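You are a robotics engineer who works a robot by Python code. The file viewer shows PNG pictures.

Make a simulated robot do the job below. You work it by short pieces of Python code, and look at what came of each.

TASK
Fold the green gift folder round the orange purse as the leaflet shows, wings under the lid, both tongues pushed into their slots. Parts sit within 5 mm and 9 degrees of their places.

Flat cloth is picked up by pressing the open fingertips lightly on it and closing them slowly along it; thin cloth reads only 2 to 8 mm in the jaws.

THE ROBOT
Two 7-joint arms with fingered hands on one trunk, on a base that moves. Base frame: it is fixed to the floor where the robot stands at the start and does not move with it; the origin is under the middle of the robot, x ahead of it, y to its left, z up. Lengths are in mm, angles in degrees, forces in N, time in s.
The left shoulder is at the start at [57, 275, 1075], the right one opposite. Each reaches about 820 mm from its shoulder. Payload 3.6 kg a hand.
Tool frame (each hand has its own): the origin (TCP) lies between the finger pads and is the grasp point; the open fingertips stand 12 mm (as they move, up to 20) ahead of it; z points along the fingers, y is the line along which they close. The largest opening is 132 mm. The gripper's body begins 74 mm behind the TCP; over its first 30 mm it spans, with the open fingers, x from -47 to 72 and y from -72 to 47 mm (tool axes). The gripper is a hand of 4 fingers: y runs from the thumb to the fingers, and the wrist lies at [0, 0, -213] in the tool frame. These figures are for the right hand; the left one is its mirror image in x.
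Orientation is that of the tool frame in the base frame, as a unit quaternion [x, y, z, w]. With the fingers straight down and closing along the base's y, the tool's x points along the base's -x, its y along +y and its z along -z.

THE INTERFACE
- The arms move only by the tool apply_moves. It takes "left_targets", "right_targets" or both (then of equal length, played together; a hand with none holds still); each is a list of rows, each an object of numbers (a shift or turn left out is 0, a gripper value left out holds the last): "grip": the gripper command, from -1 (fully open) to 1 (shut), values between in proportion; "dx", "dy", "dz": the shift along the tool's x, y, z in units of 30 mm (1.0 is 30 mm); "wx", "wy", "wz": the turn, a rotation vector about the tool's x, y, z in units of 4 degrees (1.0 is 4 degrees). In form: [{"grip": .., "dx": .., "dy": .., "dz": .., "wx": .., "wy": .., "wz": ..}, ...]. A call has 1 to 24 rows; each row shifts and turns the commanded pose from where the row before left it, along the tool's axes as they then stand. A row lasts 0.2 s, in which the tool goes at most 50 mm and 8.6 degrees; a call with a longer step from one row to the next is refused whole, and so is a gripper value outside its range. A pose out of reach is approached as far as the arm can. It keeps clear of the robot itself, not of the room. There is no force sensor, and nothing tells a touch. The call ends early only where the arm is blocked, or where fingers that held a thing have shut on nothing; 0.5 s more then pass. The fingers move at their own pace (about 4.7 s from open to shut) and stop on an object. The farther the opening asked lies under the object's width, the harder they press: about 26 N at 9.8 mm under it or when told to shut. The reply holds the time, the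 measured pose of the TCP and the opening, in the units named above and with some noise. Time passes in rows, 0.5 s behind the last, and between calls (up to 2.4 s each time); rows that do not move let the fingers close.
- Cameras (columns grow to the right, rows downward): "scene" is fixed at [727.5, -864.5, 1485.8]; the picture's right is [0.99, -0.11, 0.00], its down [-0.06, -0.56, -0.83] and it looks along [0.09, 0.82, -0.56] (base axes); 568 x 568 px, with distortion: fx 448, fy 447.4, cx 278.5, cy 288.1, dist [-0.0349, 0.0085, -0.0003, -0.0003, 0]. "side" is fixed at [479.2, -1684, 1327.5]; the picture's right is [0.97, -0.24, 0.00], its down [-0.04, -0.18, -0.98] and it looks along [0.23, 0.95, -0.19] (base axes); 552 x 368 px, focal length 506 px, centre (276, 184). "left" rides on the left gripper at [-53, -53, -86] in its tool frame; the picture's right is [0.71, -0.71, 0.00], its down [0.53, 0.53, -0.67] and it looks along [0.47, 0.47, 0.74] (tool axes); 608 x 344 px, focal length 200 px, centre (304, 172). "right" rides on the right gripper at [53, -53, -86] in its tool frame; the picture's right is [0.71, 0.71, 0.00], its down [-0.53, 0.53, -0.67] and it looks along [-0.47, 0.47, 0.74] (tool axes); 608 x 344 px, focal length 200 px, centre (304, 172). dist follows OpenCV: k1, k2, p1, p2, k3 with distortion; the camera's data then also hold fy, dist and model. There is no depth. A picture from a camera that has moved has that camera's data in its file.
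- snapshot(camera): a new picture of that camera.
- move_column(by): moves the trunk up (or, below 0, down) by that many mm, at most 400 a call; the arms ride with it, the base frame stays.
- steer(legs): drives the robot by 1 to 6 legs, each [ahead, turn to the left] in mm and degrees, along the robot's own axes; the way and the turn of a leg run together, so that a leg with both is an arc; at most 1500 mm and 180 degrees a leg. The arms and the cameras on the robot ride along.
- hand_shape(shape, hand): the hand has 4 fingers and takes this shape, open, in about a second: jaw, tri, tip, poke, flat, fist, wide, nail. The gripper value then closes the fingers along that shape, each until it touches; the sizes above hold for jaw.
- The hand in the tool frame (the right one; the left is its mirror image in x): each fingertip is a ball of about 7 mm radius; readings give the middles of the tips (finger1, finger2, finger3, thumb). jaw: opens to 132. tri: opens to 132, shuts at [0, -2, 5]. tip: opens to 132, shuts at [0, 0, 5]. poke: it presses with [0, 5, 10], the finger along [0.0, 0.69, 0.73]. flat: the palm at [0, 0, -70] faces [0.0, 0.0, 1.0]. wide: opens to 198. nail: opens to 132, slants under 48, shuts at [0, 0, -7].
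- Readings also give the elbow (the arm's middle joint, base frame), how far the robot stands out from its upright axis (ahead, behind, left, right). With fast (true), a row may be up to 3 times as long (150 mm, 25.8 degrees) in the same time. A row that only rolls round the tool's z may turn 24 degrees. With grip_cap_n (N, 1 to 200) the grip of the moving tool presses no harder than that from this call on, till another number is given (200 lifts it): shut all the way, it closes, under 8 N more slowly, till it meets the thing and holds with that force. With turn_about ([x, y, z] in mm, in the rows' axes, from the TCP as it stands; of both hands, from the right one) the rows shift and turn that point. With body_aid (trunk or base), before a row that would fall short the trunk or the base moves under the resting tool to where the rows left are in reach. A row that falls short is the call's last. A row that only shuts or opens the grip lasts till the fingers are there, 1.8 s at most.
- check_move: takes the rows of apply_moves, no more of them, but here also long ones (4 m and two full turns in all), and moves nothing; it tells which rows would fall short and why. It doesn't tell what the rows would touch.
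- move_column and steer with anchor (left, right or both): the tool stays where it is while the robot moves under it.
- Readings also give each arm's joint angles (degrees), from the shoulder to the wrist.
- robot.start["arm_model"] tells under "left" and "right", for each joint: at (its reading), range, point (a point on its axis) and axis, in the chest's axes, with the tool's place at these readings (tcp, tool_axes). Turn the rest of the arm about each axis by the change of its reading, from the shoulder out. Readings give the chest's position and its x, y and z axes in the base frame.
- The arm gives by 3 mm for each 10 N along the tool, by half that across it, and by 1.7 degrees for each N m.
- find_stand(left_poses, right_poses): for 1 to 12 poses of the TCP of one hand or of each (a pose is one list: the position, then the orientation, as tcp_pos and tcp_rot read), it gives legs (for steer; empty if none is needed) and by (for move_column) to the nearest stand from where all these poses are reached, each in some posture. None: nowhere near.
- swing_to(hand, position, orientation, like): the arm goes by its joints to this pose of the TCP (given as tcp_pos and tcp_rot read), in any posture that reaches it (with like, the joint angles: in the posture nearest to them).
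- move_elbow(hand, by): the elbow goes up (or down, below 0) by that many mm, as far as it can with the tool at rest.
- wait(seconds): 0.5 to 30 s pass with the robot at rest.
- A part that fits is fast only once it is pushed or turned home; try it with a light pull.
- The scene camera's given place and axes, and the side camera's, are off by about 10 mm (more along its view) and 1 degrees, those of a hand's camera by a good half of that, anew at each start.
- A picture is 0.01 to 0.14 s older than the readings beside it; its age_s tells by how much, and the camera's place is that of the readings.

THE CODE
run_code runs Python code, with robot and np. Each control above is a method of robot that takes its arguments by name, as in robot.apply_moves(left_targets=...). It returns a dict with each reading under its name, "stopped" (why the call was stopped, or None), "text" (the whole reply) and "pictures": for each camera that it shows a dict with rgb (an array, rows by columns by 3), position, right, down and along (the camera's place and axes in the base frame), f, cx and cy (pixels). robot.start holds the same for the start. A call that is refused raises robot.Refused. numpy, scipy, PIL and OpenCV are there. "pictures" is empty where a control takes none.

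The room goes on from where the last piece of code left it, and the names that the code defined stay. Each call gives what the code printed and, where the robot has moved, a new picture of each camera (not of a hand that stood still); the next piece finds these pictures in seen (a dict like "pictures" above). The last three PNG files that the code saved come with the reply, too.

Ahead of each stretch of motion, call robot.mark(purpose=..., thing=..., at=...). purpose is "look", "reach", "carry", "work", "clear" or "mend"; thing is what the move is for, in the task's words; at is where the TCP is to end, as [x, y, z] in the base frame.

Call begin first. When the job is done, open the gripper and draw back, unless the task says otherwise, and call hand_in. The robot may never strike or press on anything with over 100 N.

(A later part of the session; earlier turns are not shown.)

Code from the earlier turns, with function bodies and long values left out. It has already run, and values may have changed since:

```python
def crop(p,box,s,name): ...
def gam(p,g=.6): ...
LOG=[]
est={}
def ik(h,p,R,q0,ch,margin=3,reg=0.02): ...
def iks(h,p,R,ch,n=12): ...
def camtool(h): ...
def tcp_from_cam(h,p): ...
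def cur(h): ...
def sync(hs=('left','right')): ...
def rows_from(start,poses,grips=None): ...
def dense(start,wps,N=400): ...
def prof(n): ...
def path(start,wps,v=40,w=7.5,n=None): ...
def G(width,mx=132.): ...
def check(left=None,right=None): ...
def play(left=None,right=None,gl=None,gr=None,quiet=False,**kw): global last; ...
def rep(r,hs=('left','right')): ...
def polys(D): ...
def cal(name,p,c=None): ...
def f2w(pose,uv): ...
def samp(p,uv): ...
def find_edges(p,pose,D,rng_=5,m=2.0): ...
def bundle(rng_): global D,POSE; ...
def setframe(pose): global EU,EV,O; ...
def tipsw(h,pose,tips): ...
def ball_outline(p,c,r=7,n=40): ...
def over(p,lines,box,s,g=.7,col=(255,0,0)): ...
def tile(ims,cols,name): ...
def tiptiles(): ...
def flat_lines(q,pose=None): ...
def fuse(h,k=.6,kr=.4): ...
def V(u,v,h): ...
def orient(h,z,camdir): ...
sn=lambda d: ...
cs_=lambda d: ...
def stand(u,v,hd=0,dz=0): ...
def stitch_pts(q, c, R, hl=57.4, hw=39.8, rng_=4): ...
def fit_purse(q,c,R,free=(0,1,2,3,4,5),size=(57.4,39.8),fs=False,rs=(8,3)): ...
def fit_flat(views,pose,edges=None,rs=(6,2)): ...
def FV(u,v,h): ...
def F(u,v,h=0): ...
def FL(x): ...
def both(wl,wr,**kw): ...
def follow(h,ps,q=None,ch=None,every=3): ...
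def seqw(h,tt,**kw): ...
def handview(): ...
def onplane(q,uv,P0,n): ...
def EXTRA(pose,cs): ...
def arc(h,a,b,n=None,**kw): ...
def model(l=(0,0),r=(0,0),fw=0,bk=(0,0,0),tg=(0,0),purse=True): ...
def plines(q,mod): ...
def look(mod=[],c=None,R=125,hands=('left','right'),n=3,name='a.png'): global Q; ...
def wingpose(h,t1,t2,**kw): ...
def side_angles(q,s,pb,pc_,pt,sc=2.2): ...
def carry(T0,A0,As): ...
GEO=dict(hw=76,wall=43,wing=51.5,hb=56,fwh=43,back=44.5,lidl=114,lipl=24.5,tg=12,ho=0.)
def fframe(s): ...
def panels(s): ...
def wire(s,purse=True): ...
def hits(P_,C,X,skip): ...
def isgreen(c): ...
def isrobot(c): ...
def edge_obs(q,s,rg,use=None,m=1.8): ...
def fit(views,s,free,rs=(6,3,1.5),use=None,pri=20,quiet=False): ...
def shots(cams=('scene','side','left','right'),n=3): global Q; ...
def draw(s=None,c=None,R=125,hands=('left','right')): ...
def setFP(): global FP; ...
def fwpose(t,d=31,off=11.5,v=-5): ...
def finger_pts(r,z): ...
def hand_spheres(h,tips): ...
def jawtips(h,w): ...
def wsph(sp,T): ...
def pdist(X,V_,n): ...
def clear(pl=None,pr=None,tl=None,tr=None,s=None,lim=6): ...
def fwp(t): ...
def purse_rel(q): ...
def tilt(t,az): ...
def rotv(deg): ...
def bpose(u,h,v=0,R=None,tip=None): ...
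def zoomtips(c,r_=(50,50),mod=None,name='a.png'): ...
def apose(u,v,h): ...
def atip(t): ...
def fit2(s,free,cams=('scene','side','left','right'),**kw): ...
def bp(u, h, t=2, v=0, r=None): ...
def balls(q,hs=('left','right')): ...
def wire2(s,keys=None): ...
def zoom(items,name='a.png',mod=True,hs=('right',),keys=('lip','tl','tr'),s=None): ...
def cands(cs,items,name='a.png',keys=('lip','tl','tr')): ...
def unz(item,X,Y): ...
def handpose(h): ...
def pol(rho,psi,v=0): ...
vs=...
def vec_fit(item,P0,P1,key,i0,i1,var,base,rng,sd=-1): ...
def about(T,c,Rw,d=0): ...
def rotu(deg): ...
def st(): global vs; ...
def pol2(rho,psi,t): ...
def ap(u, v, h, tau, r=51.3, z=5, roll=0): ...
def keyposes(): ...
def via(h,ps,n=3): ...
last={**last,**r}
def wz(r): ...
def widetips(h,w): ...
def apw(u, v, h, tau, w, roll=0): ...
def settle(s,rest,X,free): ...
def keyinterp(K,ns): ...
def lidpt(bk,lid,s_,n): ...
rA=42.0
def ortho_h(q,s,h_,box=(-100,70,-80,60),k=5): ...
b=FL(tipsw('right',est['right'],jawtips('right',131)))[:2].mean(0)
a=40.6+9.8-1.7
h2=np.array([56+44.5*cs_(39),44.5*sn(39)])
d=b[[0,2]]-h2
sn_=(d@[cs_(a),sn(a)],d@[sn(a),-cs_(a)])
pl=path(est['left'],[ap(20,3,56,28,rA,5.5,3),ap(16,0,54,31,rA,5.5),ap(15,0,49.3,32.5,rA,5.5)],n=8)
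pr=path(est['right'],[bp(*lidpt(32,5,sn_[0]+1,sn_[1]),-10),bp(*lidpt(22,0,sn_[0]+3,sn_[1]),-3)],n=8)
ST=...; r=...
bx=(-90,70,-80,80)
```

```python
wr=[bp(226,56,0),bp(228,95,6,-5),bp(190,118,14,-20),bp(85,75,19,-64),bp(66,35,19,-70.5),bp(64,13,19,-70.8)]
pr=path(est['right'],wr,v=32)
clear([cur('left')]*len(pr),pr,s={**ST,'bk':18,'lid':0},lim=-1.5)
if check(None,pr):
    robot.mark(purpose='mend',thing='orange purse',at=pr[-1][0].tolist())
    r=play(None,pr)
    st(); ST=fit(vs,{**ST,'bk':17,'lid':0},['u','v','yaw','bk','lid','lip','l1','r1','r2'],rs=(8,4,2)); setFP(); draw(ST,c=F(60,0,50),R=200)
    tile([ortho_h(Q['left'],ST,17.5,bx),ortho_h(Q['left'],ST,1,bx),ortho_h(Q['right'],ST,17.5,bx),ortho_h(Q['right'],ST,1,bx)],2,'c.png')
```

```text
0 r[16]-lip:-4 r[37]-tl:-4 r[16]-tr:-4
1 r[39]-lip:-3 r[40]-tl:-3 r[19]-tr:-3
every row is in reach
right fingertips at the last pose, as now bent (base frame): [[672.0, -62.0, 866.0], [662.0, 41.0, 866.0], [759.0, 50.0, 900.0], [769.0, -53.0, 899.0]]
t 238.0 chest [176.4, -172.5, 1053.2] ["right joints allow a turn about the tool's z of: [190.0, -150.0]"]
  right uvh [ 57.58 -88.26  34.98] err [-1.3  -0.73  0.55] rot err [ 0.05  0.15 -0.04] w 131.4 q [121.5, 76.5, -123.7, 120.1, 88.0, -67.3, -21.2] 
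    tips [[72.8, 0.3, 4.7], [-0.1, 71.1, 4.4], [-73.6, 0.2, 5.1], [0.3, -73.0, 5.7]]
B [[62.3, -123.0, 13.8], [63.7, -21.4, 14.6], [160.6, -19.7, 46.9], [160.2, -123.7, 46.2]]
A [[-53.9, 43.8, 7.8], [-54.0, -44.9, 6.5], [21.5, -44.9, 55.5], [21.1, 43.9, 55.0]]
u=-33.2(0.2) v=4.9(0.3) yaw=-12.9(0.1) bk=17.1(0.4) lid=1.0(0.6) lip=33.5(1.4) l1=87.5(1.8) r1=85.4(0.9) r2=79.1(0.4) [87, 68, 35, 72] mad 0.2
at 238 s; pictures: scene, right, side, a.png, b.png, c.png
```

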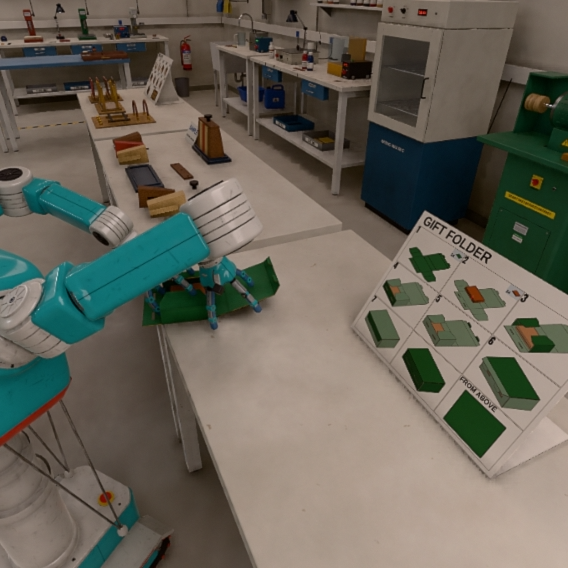

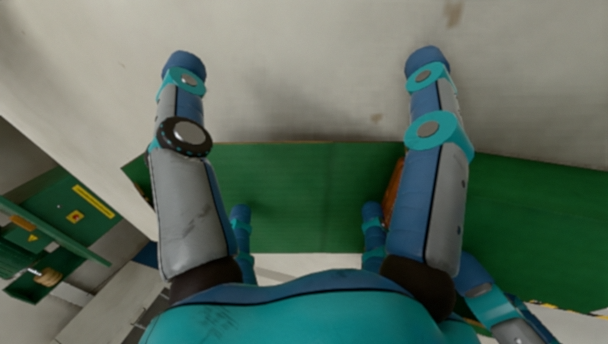

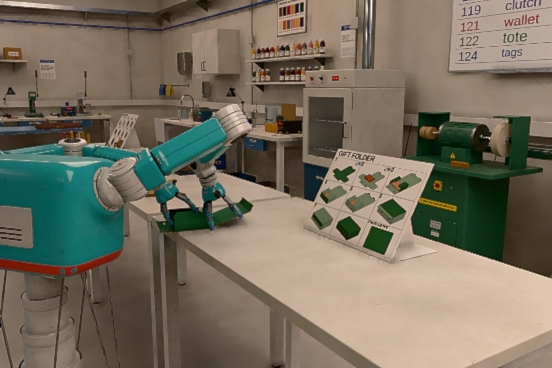

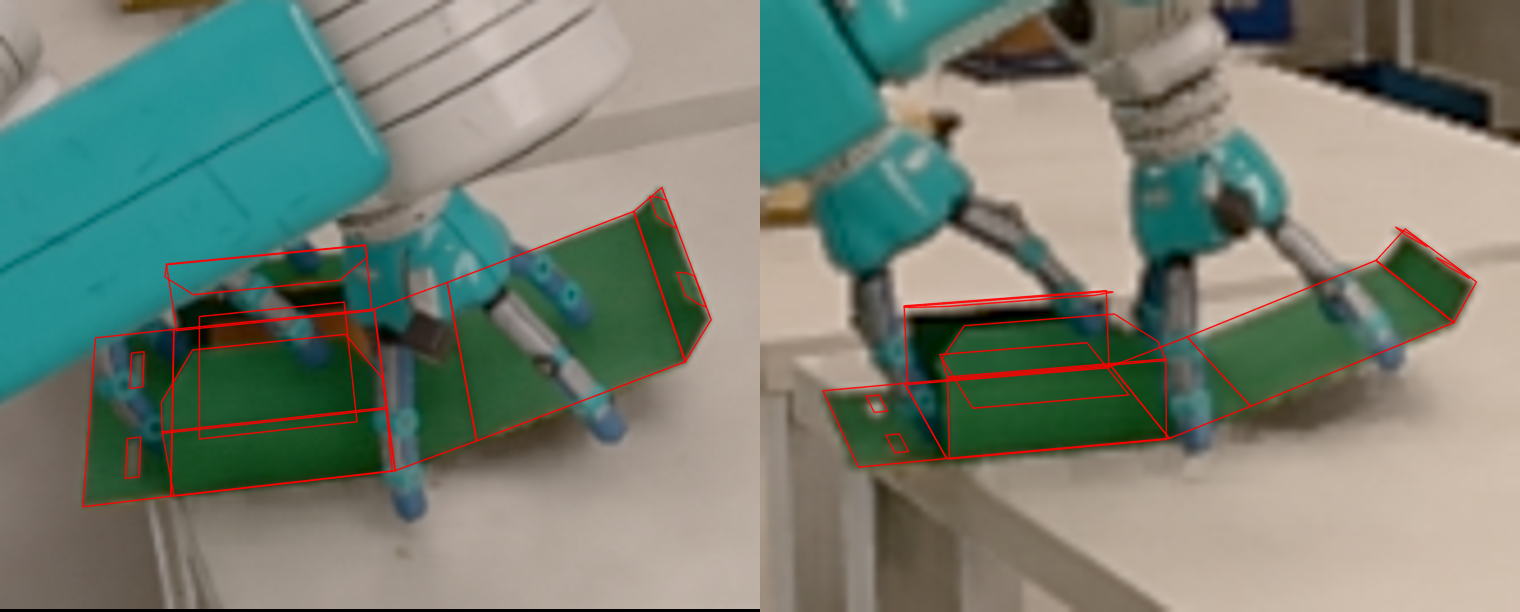

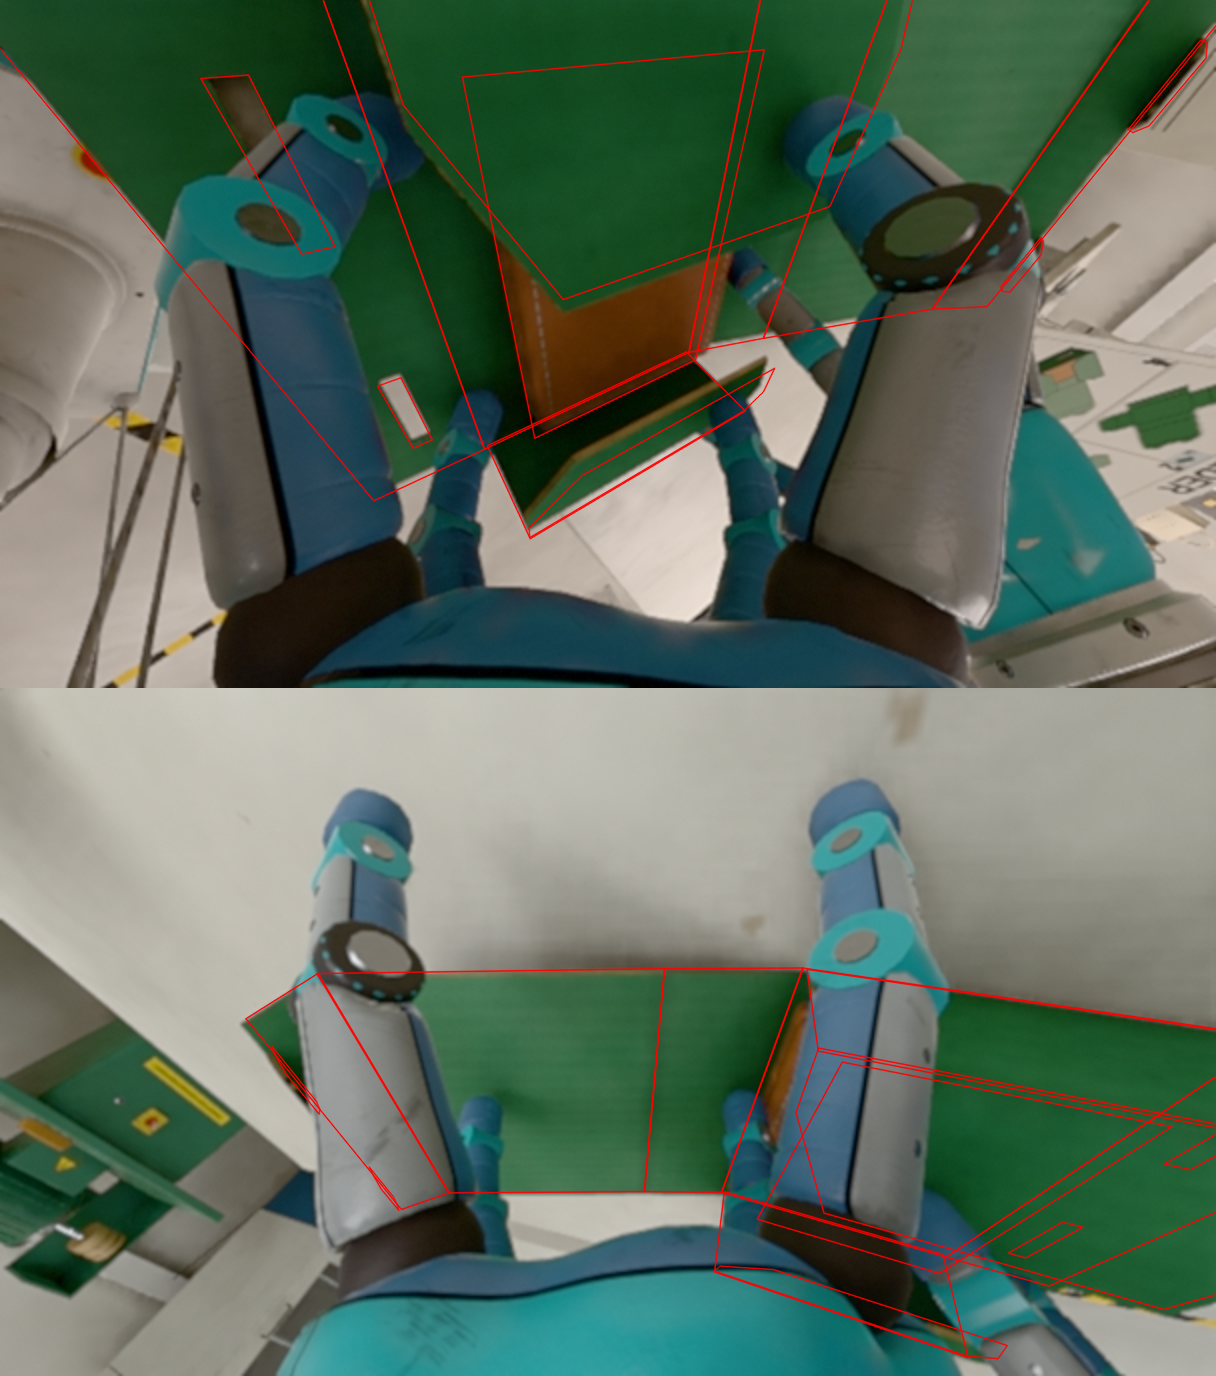

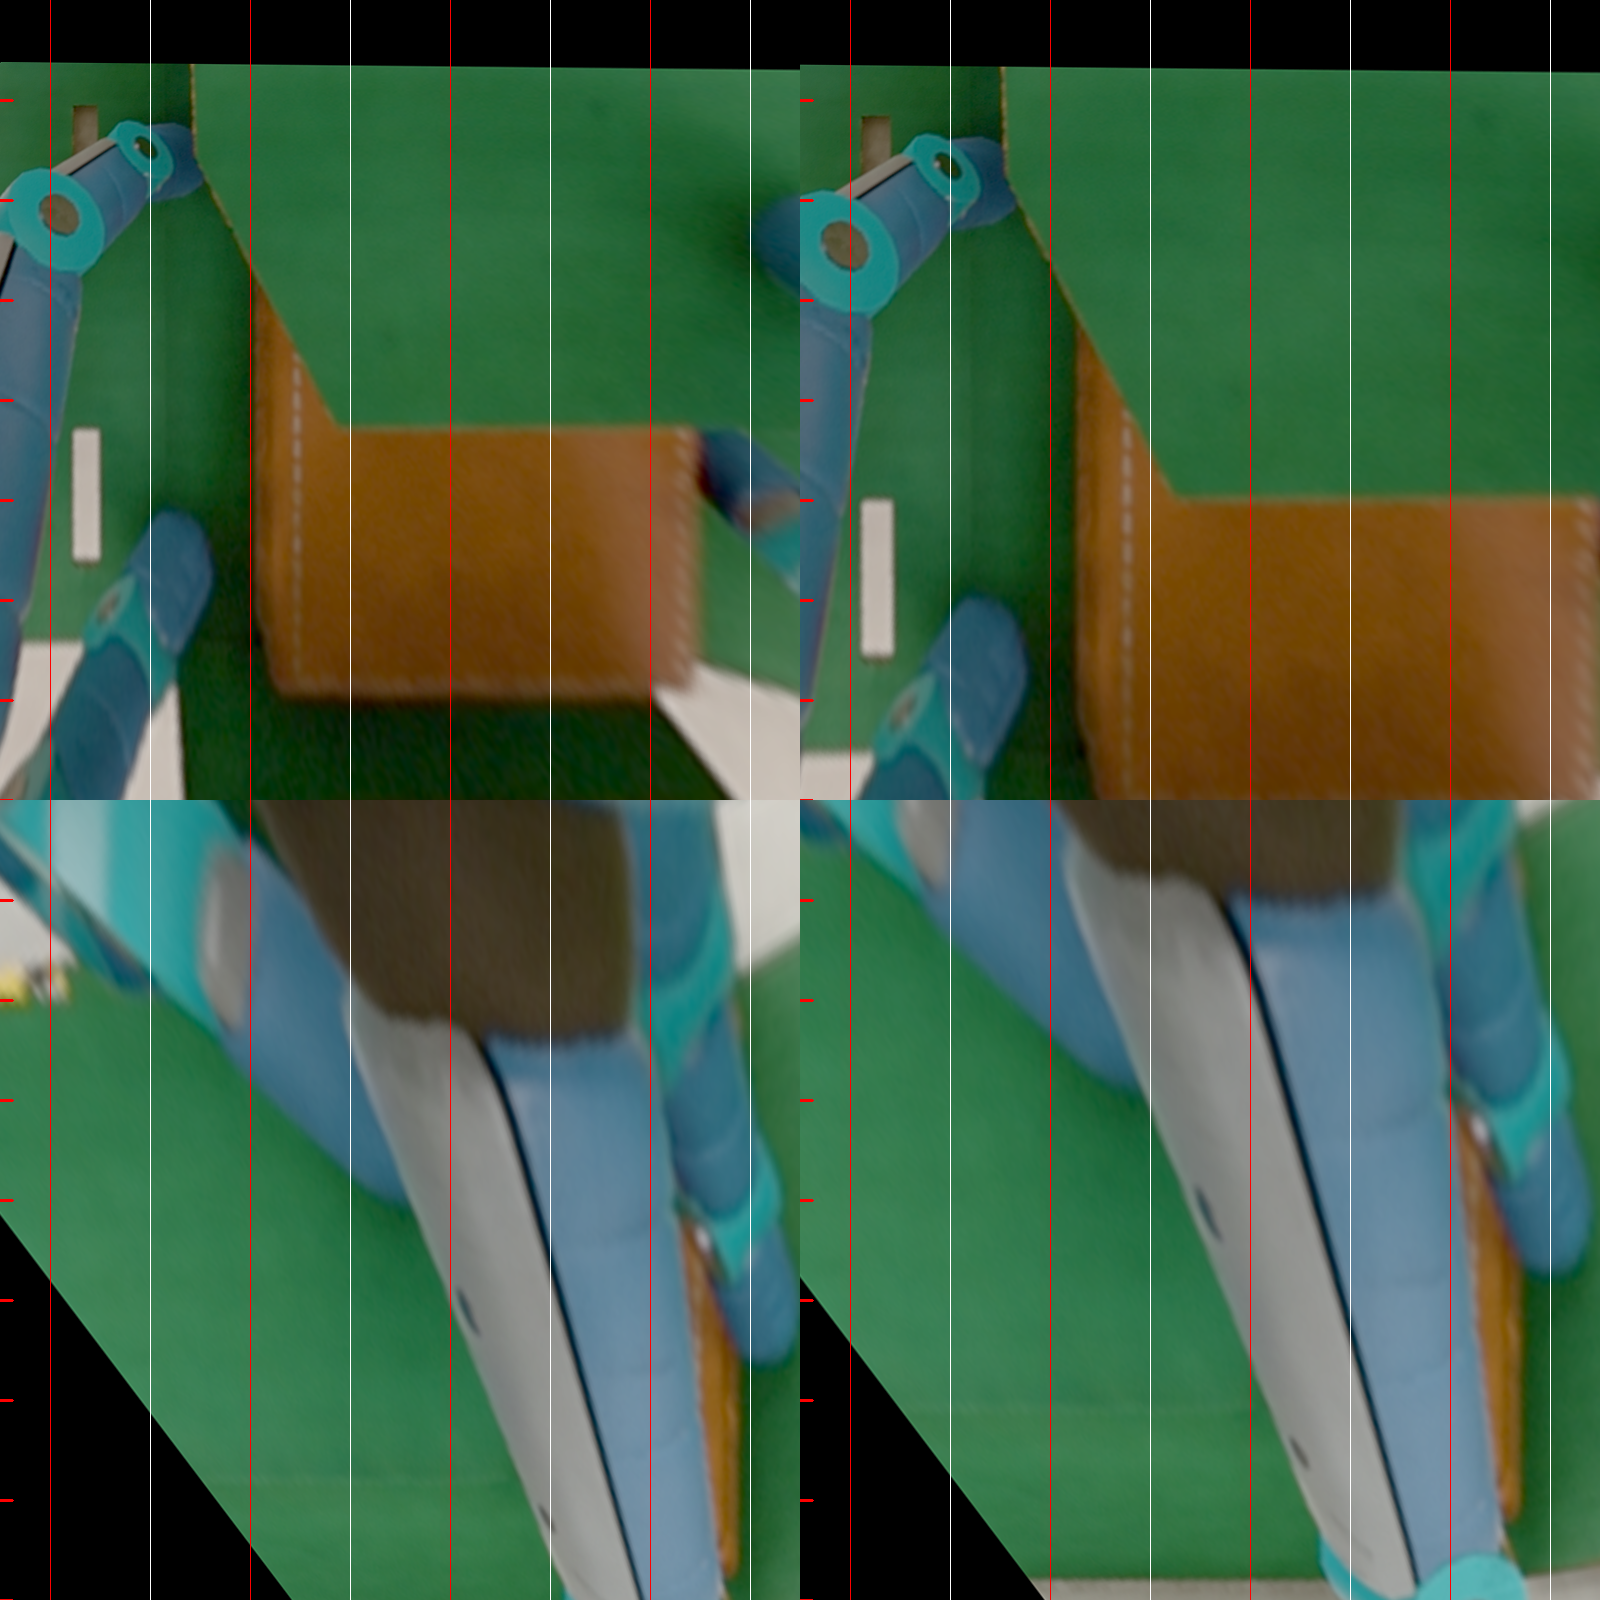

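```python
qref=Q['left']; Sref=dict(ST)
r=play(None,[bp(62,12,19,-67.5),bp(59.5,11.5,19,-66),bp(56,11,19,-65),bp(52.5,11,19,-64),bp(50,11,19,-63.3)])
st(); q2={**qref,'rgb':Q['left']['rgb'],'rgbf':Q['left']['rgbf']}
tile([ortho_h(qref,Sref,17.5,bx),ortho_h(q2,Sref,17.5,bx)],2,'a.png')
```

```text
t 239.4 chest [176.5, -172.6, 1052.7] ["right joints allow a turn about the tool's z of: [190.0, -150.0]"]
  right uvh [ 46.27 -77.68  33.17] err [-0.76  0.83  0.74] rot err [ 0.09  0.1  -0.22] w 131.8 q [122.5, 74.4, -124.2, 121.1, 88.5, -66.8, -18.4] 
    tips [[72.8, 0.3, 4.7], [-0.4, 71.6, 6.7], [-73.6, 0.2, 5.1], [0.3, -73.0, 5.7]]
B [[48.4, -113.7, 11.9], [50.7, -11.5, 10.6], [146.9, -10.7, 45.2], [146.2, -114.7, 44.4]]
A [[-54.3, 45.2, 9.1], [-54.6, -44.2, 8.9], [20.9, -44.0, 56.3], [20.7, 44.8, 56.3]]
at 239 s; pictures: scene, right, side, a.png
```

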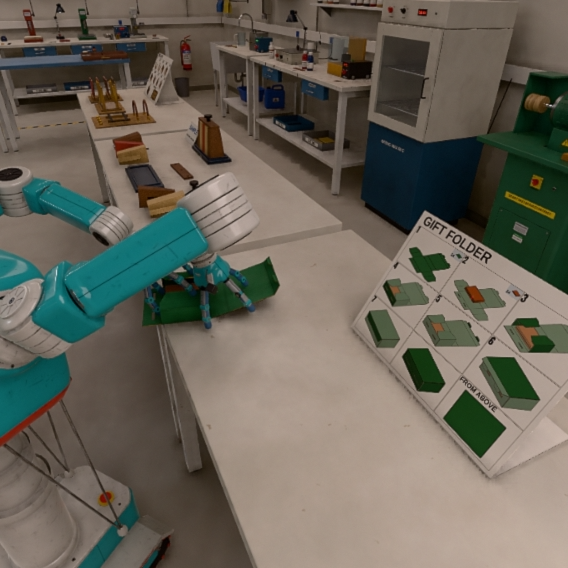

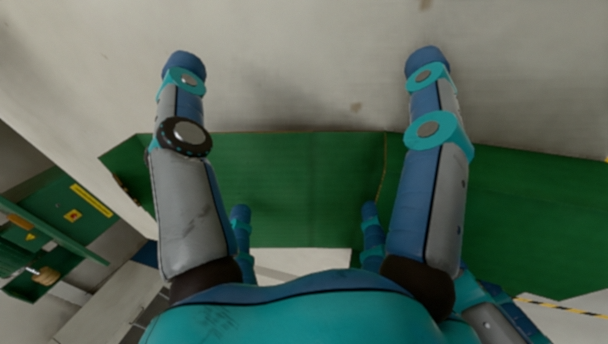

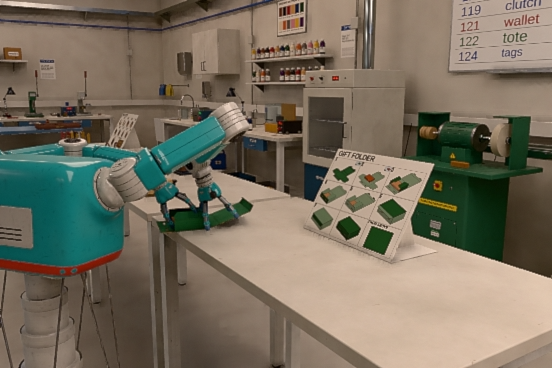

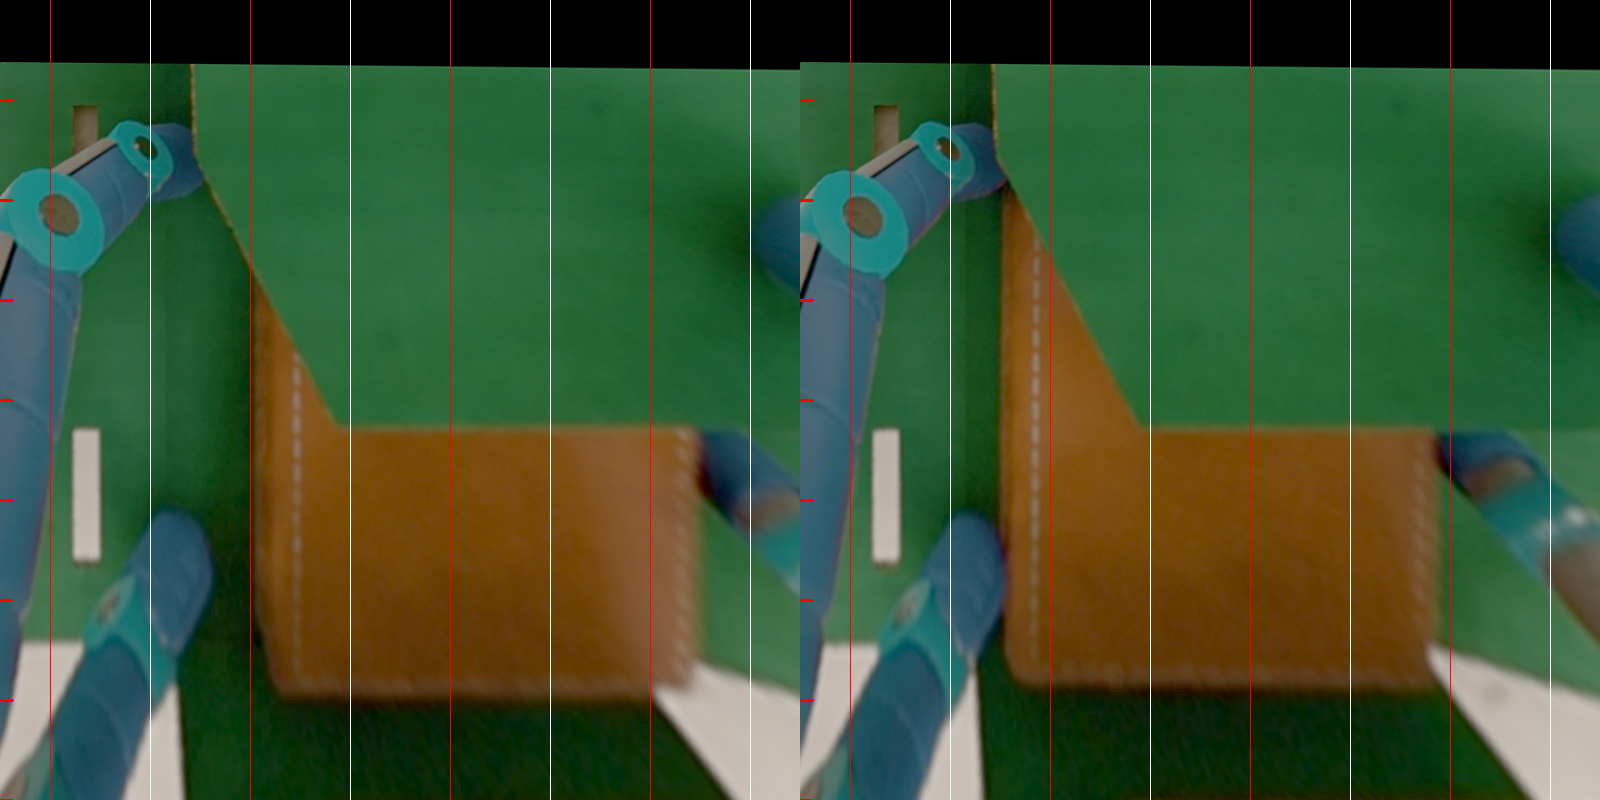

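```python
pr=[bp(54,15,19,-61),bp(53,28,19,-57),bp(44,34,19,-53),bp(35,31,19,-52),bp(34,27,19,-52),bp(34,24.3,19,-52),bp(35.7,24.3,19,-52),bp(37.5,24.3,19,-52),bp(37.5,28,19,-52),bp(38.5,33,19,-52)]
clear([cur('left')]*len(pr),pr,lim=-1.5+0); clear([cur('left')],pr[5:6],lim=6)
r=play(None,pr)
st(); q2={**qref,'rgb':Q['left']['rgb'],'rgbf':Q['left']['rgbf']}
tile([ortho_h(q2,Sref,17.5,bx)],1,'a.png')
```

```text
0 l[62]-r2:-4
1 l[62]-r2:-4
2 l[62]-r2:-4
3 l[62]-r2:-4
4 l[62]-r2:-4
5 l[62]-r2:-4
6 l[62]-r2:-4
7 l[62]-r2:-4
8 l[62]-r2:-4
9 l[62]-r2:-4
0 l[41]-base:0 l[83]-l2:-1 l[62]-r2:-4 l[41]-fw:0 l[41]-table:2
t 241.7 chest [177.5, -173.5, 1052.1] ["right joints allow a turn about the tool's z of: [190.0, -150.0]"]
  right uvh [ 37.69 -65.39  56.08] err [-0.66 -0.47  1.65] rot err [ 0.07  0.18 -0.14] w 131.8 q [125.4, 72.8, -122.7, 120.3, 92.6, -69.0, -18.9] 
    tips [[72.8, 0.3, 4.7], [-0.2, 73.1, 4.9], [-73.6, 0.2, 5.1], [0.3, -73.0, 5.7]]
B [[37.3, -103.7, 34.9], [37.8, -0.6, 34.9], [135.7, -0.6, 68.0], [135.2, -104.6, 67.2]]
A [[-54.4, 45.0, 9.3], [-54.8, -44.4, 9.2], [20.6, -44.3, 56.6], [20.6, 44.5, 56.5]]
at 242 s; pictures: scene, right, side, a.png
```

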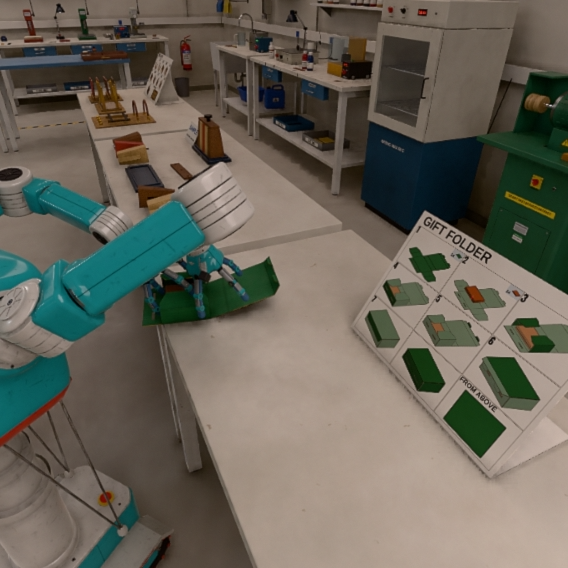

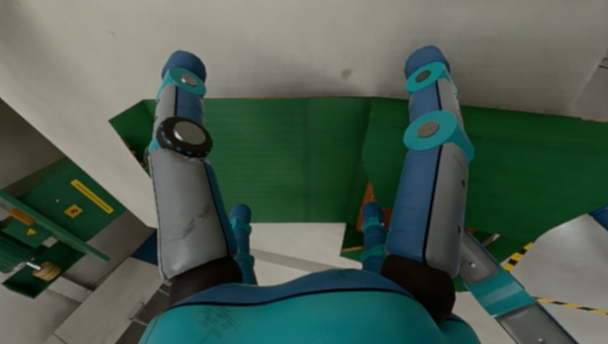

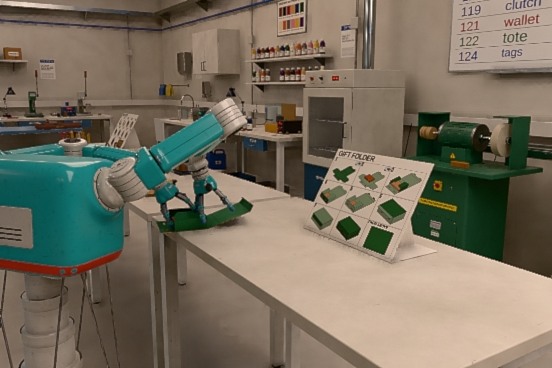

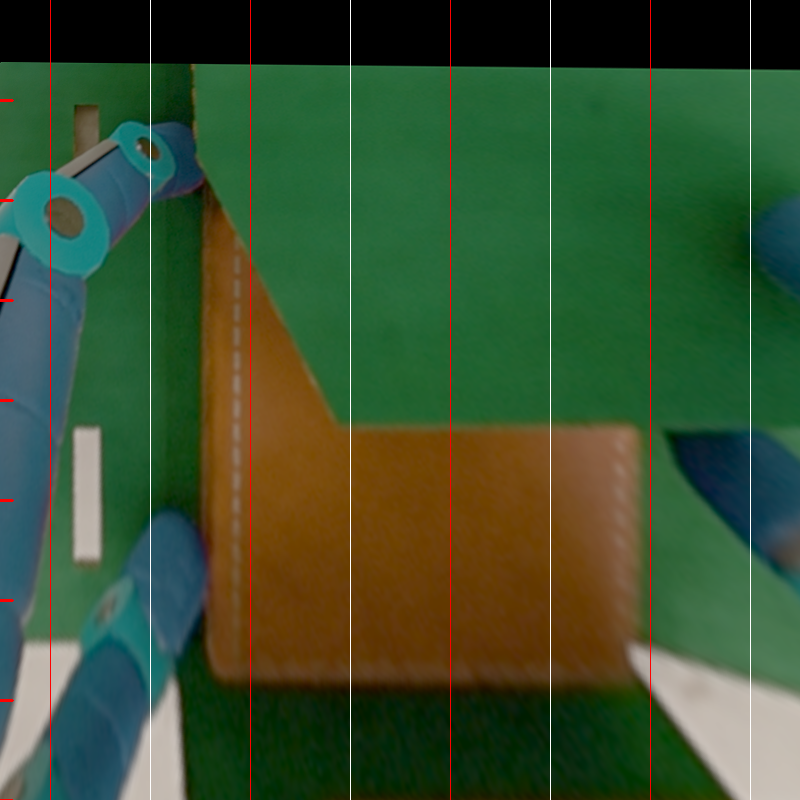

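```python
pr=[bp(35,27,19,-52),bp(34.5,23,19,-52),bp(34.5,20.3,19,-52),bp(36.5,20.3,19,-52),bp(38.5,20.3,19,-52)]
r=play(None,pr)
st(); q2={**qref,'rgb':Q['left']['rgb'],'rgbf':Q['left']['rgbf']}
tile([ortho_h(q2,Sref,17.5,bx)],1,'a.png')
```

```text
t 243.2 chest [177.4, -173.5, 1052.1] ["right joints allow a turn about the tool's z of: [190.0, -150.0]"]
  right uvh [ 36.82 -63.9   43.28] err [-1.53  1.03  1.56] rot err [ 0.39  0.4  -0.09] w 131.7 q [123.7, 72.4, -122.9, 120.7, 90.9, -67.5, -17.6] 
    tips [[72.8, 0.3, 4.7], [0.0, 75.1, 4.2], [-73.6, 0.2, 5.1], [0.3, -73.0, 5.7]]
B [[36.1, -102.4, 22.1], [34.7, 1.9, 22.7], [134.6, 0.7, 55.2], [134.1, -103.3, 54.0]]
A [[-55.6, 45.6, 9.1], [-55.3, -44.4, 10.1], [20.1, -44.2, 57.6], [21.2, 45.2, 57.6]]
at 243 s; pictures: scene, right, side, a.png
```

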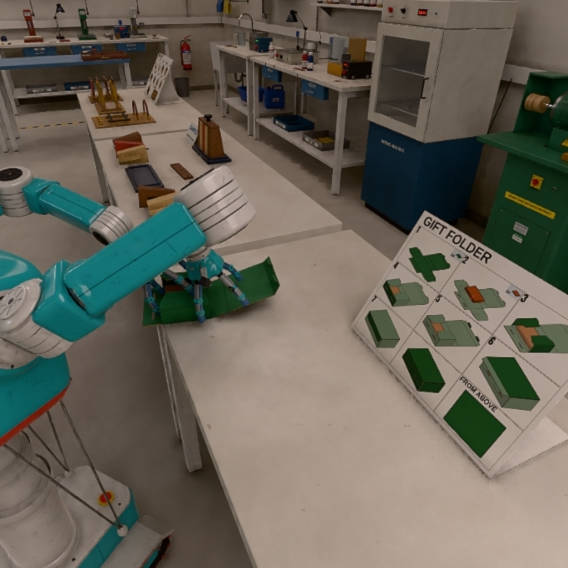

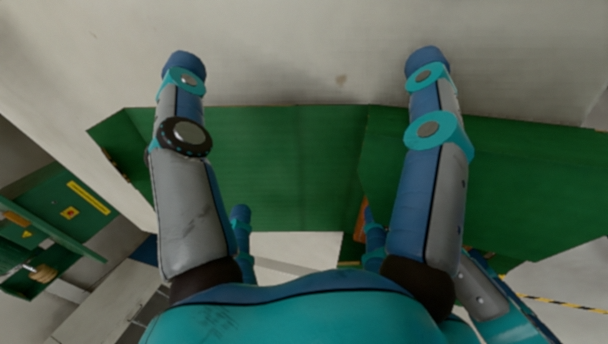

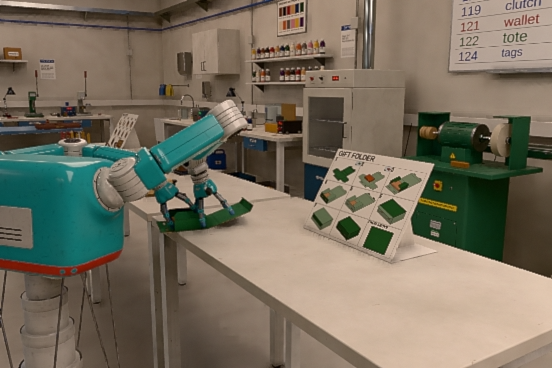

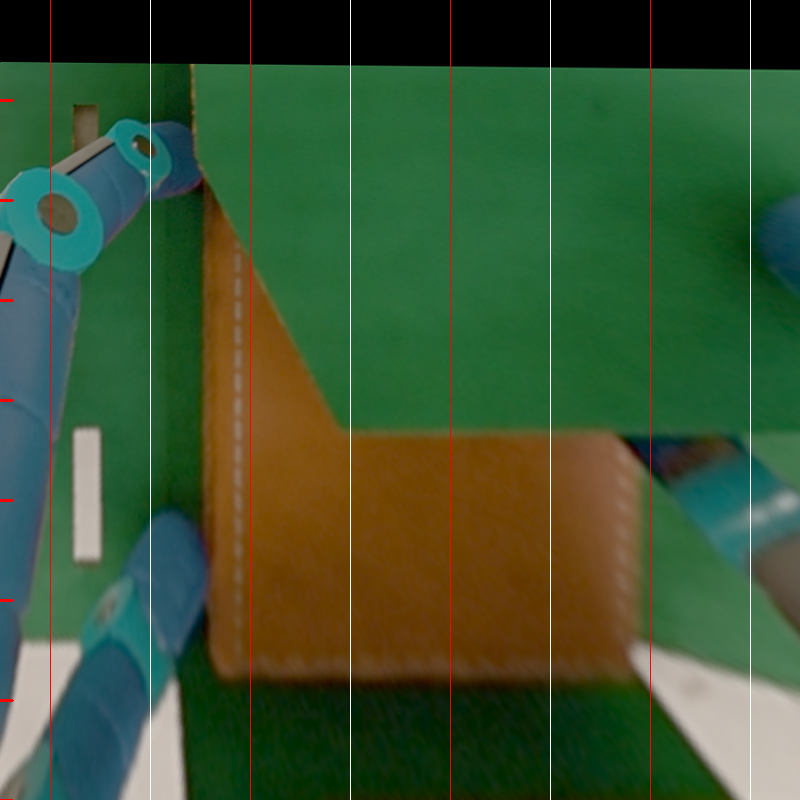

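```python
import inspect
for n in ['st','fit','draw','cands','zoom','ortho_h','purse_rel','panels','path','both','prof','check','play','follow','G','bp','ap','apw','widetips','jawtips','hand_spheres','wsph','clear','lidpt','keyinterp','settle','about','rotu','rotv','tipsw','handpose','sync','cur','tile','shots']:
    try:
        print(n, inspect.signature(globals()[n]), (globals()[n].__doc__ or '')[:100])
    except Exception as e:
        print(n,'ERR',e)
print(ST)
print(GEO)
print(est)
st()
```

```text
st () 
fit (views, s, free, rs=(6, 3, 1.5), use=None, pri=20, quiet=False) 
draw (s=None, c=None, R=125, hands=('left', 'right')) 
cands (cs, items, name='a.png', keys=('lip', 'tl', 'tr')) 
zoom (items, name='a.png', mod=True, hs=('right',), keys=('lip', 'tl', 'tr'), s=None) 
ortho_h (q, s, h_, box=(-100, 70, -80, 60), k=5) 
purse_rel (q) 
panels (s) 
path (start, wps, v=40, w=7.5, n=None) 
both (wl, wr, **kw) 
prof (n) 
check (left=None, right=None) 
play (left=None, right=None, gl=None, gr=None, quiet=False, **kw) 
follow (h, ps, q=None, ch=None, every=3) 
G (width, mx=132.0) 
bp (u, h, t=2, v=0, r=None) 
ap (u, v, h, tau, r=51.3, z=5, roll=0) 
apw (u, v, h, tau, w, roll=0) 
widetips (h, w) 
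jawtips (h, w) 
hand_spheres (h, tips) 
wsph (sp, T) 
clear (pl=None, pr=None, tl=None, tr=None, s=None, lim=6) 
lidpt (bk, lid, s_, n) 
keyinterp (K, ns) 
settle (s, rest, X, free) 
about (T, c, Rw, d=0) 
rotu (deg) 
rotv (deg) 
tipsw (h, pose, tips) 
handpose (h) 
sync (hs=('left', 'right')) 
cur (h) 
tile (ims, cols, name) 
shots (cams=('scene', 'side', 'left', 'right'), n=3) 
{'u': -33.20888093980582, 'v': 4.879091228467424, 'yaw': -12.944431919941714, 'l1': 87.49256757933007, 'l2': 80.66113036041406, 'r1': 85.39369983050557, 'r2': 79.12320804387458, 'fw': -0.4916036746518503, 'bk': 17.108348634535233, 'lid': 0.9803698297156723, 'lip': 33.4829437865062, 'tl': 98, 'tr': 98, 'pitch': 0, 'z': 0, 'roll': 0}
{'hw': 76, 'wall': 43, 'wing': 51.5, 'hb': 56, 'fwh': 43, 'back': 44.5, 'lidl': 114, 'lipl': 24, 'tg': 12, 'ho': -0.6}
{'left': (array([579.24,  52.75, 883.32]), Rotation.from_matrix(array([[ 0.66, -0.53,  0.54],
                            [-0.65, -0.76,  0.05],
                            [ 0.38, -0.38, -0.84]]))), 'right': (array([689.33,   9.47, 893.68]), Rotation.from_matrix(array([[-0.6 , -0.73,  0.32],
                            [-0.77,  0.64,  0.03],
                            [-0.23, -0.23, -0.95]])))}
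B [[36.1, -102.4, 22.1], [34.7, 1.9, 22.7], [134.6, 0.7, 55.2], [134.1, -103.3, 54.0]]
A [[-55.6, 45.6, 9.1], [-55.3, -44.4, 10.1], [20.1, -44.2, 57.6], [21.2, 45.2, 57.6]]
at 243 s; pictures: none, as the robot has not moved
```

```python
from PIL import Image
print(Q.keys(), [ (k,Q[k]['rgb'].shape) for k in Q])
def up(a,k=2):
    a=np.clip(a,0,255).astype(np.uint8)
    return np.array(Image.fromarray(a).resize((a.shape[1]*k,a.shape[0]*k),Image.LANCZOS))
Image.fromarray(up(Q['scene']['rgb'])).save('a.png')
Image.fromarray(np.vstack([up(Q['left']['rgb']),up(Q['right']['rgb'])])).save('b.png')
Image.fromarray(up(Q['side']['rgb'])).save('c.png')
import dis
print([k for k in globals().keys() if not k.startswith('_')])
```

```text
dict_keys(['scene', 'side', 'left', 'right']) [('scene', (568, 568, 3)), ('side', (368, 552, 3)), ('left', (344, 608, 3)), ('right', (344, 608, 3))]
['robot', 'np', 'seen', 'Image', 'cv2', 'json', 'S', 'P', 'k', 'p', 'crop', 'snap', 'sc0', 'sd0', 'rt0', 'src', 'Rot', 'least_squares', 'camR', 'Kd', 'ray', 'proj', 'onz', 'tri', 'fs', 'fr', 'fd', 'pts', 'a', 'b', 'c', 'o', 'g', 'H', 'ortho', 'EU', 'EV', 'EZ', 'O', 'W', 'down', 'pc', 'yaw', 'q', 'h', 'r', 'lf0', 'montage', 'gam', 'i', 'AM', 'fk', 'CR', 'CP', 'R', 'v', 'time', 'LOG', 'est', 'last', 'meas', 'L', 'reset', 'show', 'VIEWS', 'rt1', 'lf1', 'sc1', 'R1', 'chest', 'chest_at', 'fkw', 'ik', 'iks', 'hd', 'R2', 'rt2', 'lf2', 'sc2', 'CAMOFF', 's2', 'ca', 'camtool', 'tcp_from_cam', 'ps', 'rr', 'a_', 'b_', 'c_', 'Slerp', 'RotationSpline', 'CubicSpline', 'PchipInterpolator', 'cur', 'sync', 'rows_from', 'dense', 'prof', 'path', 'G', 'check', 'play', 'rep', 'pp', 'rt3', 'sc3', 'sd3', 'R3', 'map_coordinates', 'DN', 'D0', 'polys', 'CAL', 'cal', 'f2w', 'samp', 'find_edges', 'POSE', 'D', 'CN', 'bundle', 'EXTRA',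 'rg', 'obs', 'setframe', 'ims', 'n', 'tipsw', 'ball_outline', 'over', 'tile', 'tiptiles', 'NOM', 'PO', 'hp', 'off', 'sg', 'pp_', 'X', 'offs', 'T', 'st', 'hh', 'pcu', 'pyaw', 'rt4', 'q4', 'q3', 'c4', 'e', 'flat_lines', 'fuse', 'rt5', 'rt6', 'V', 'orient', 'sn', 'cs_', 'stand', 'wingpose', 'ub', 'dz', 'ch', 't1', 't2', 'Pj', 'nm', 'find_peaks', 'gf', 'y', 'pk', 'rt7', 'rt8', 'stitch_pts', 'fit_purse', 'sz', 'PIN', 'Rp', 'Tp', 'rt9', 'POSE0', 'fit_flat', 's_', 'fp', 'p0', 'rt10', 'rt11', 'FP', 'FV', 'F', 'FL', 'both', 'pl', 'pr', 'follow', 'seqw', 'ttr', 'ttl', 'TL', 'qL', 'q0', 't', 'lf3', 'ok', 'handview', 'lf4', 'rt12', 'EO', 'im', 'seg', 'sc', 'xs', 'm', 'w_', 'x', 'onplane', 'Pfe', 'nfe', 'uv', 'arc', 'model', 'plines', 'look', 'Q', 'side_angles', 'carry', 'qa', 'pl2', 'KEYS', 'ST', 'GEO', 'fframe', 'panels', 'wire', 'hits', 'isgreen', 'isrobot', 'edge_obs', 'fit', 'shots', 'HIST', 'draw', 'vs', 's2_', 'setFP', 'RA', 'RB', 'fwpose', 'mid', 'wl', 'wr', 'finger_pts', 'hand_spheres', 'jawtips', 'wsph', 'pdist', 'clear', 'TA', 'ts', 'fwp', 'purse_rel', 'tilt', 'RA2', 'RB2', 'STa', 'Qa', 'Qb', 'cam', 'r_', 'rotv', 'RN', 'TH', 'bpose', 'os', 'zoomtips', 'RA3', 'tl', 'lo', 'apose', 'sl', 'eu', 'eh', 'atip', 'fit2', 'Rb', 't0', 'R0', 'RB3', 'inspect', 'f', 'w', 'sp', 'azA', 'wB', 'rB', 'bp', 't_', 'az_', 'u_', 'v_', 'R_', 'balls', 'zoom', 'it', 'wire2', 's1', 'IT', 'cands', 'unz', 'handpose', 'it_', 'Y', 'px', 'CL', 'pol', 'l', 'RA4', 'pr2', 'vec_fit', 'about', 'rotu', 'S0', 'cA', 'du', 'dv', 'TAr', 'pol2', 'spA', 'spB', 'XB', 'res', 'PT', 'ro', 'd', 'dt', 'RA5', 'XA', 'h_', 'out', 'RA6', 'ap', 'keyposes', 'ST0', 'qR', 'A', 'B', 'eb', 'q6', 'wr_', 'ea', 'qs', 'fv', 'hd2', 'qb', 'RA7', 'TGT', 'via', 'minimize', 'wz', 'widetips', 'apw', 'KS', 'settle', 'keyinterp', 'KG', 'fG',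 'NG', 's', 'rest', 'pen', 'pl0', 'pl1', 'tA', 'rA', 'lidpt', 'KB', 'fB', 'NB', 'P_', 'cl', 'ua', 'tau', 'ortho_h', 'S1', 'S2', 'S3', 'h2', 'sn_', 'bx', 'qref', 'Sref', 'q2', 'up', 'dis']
at 243 s; pictures: a.png, b.png, c.png
```

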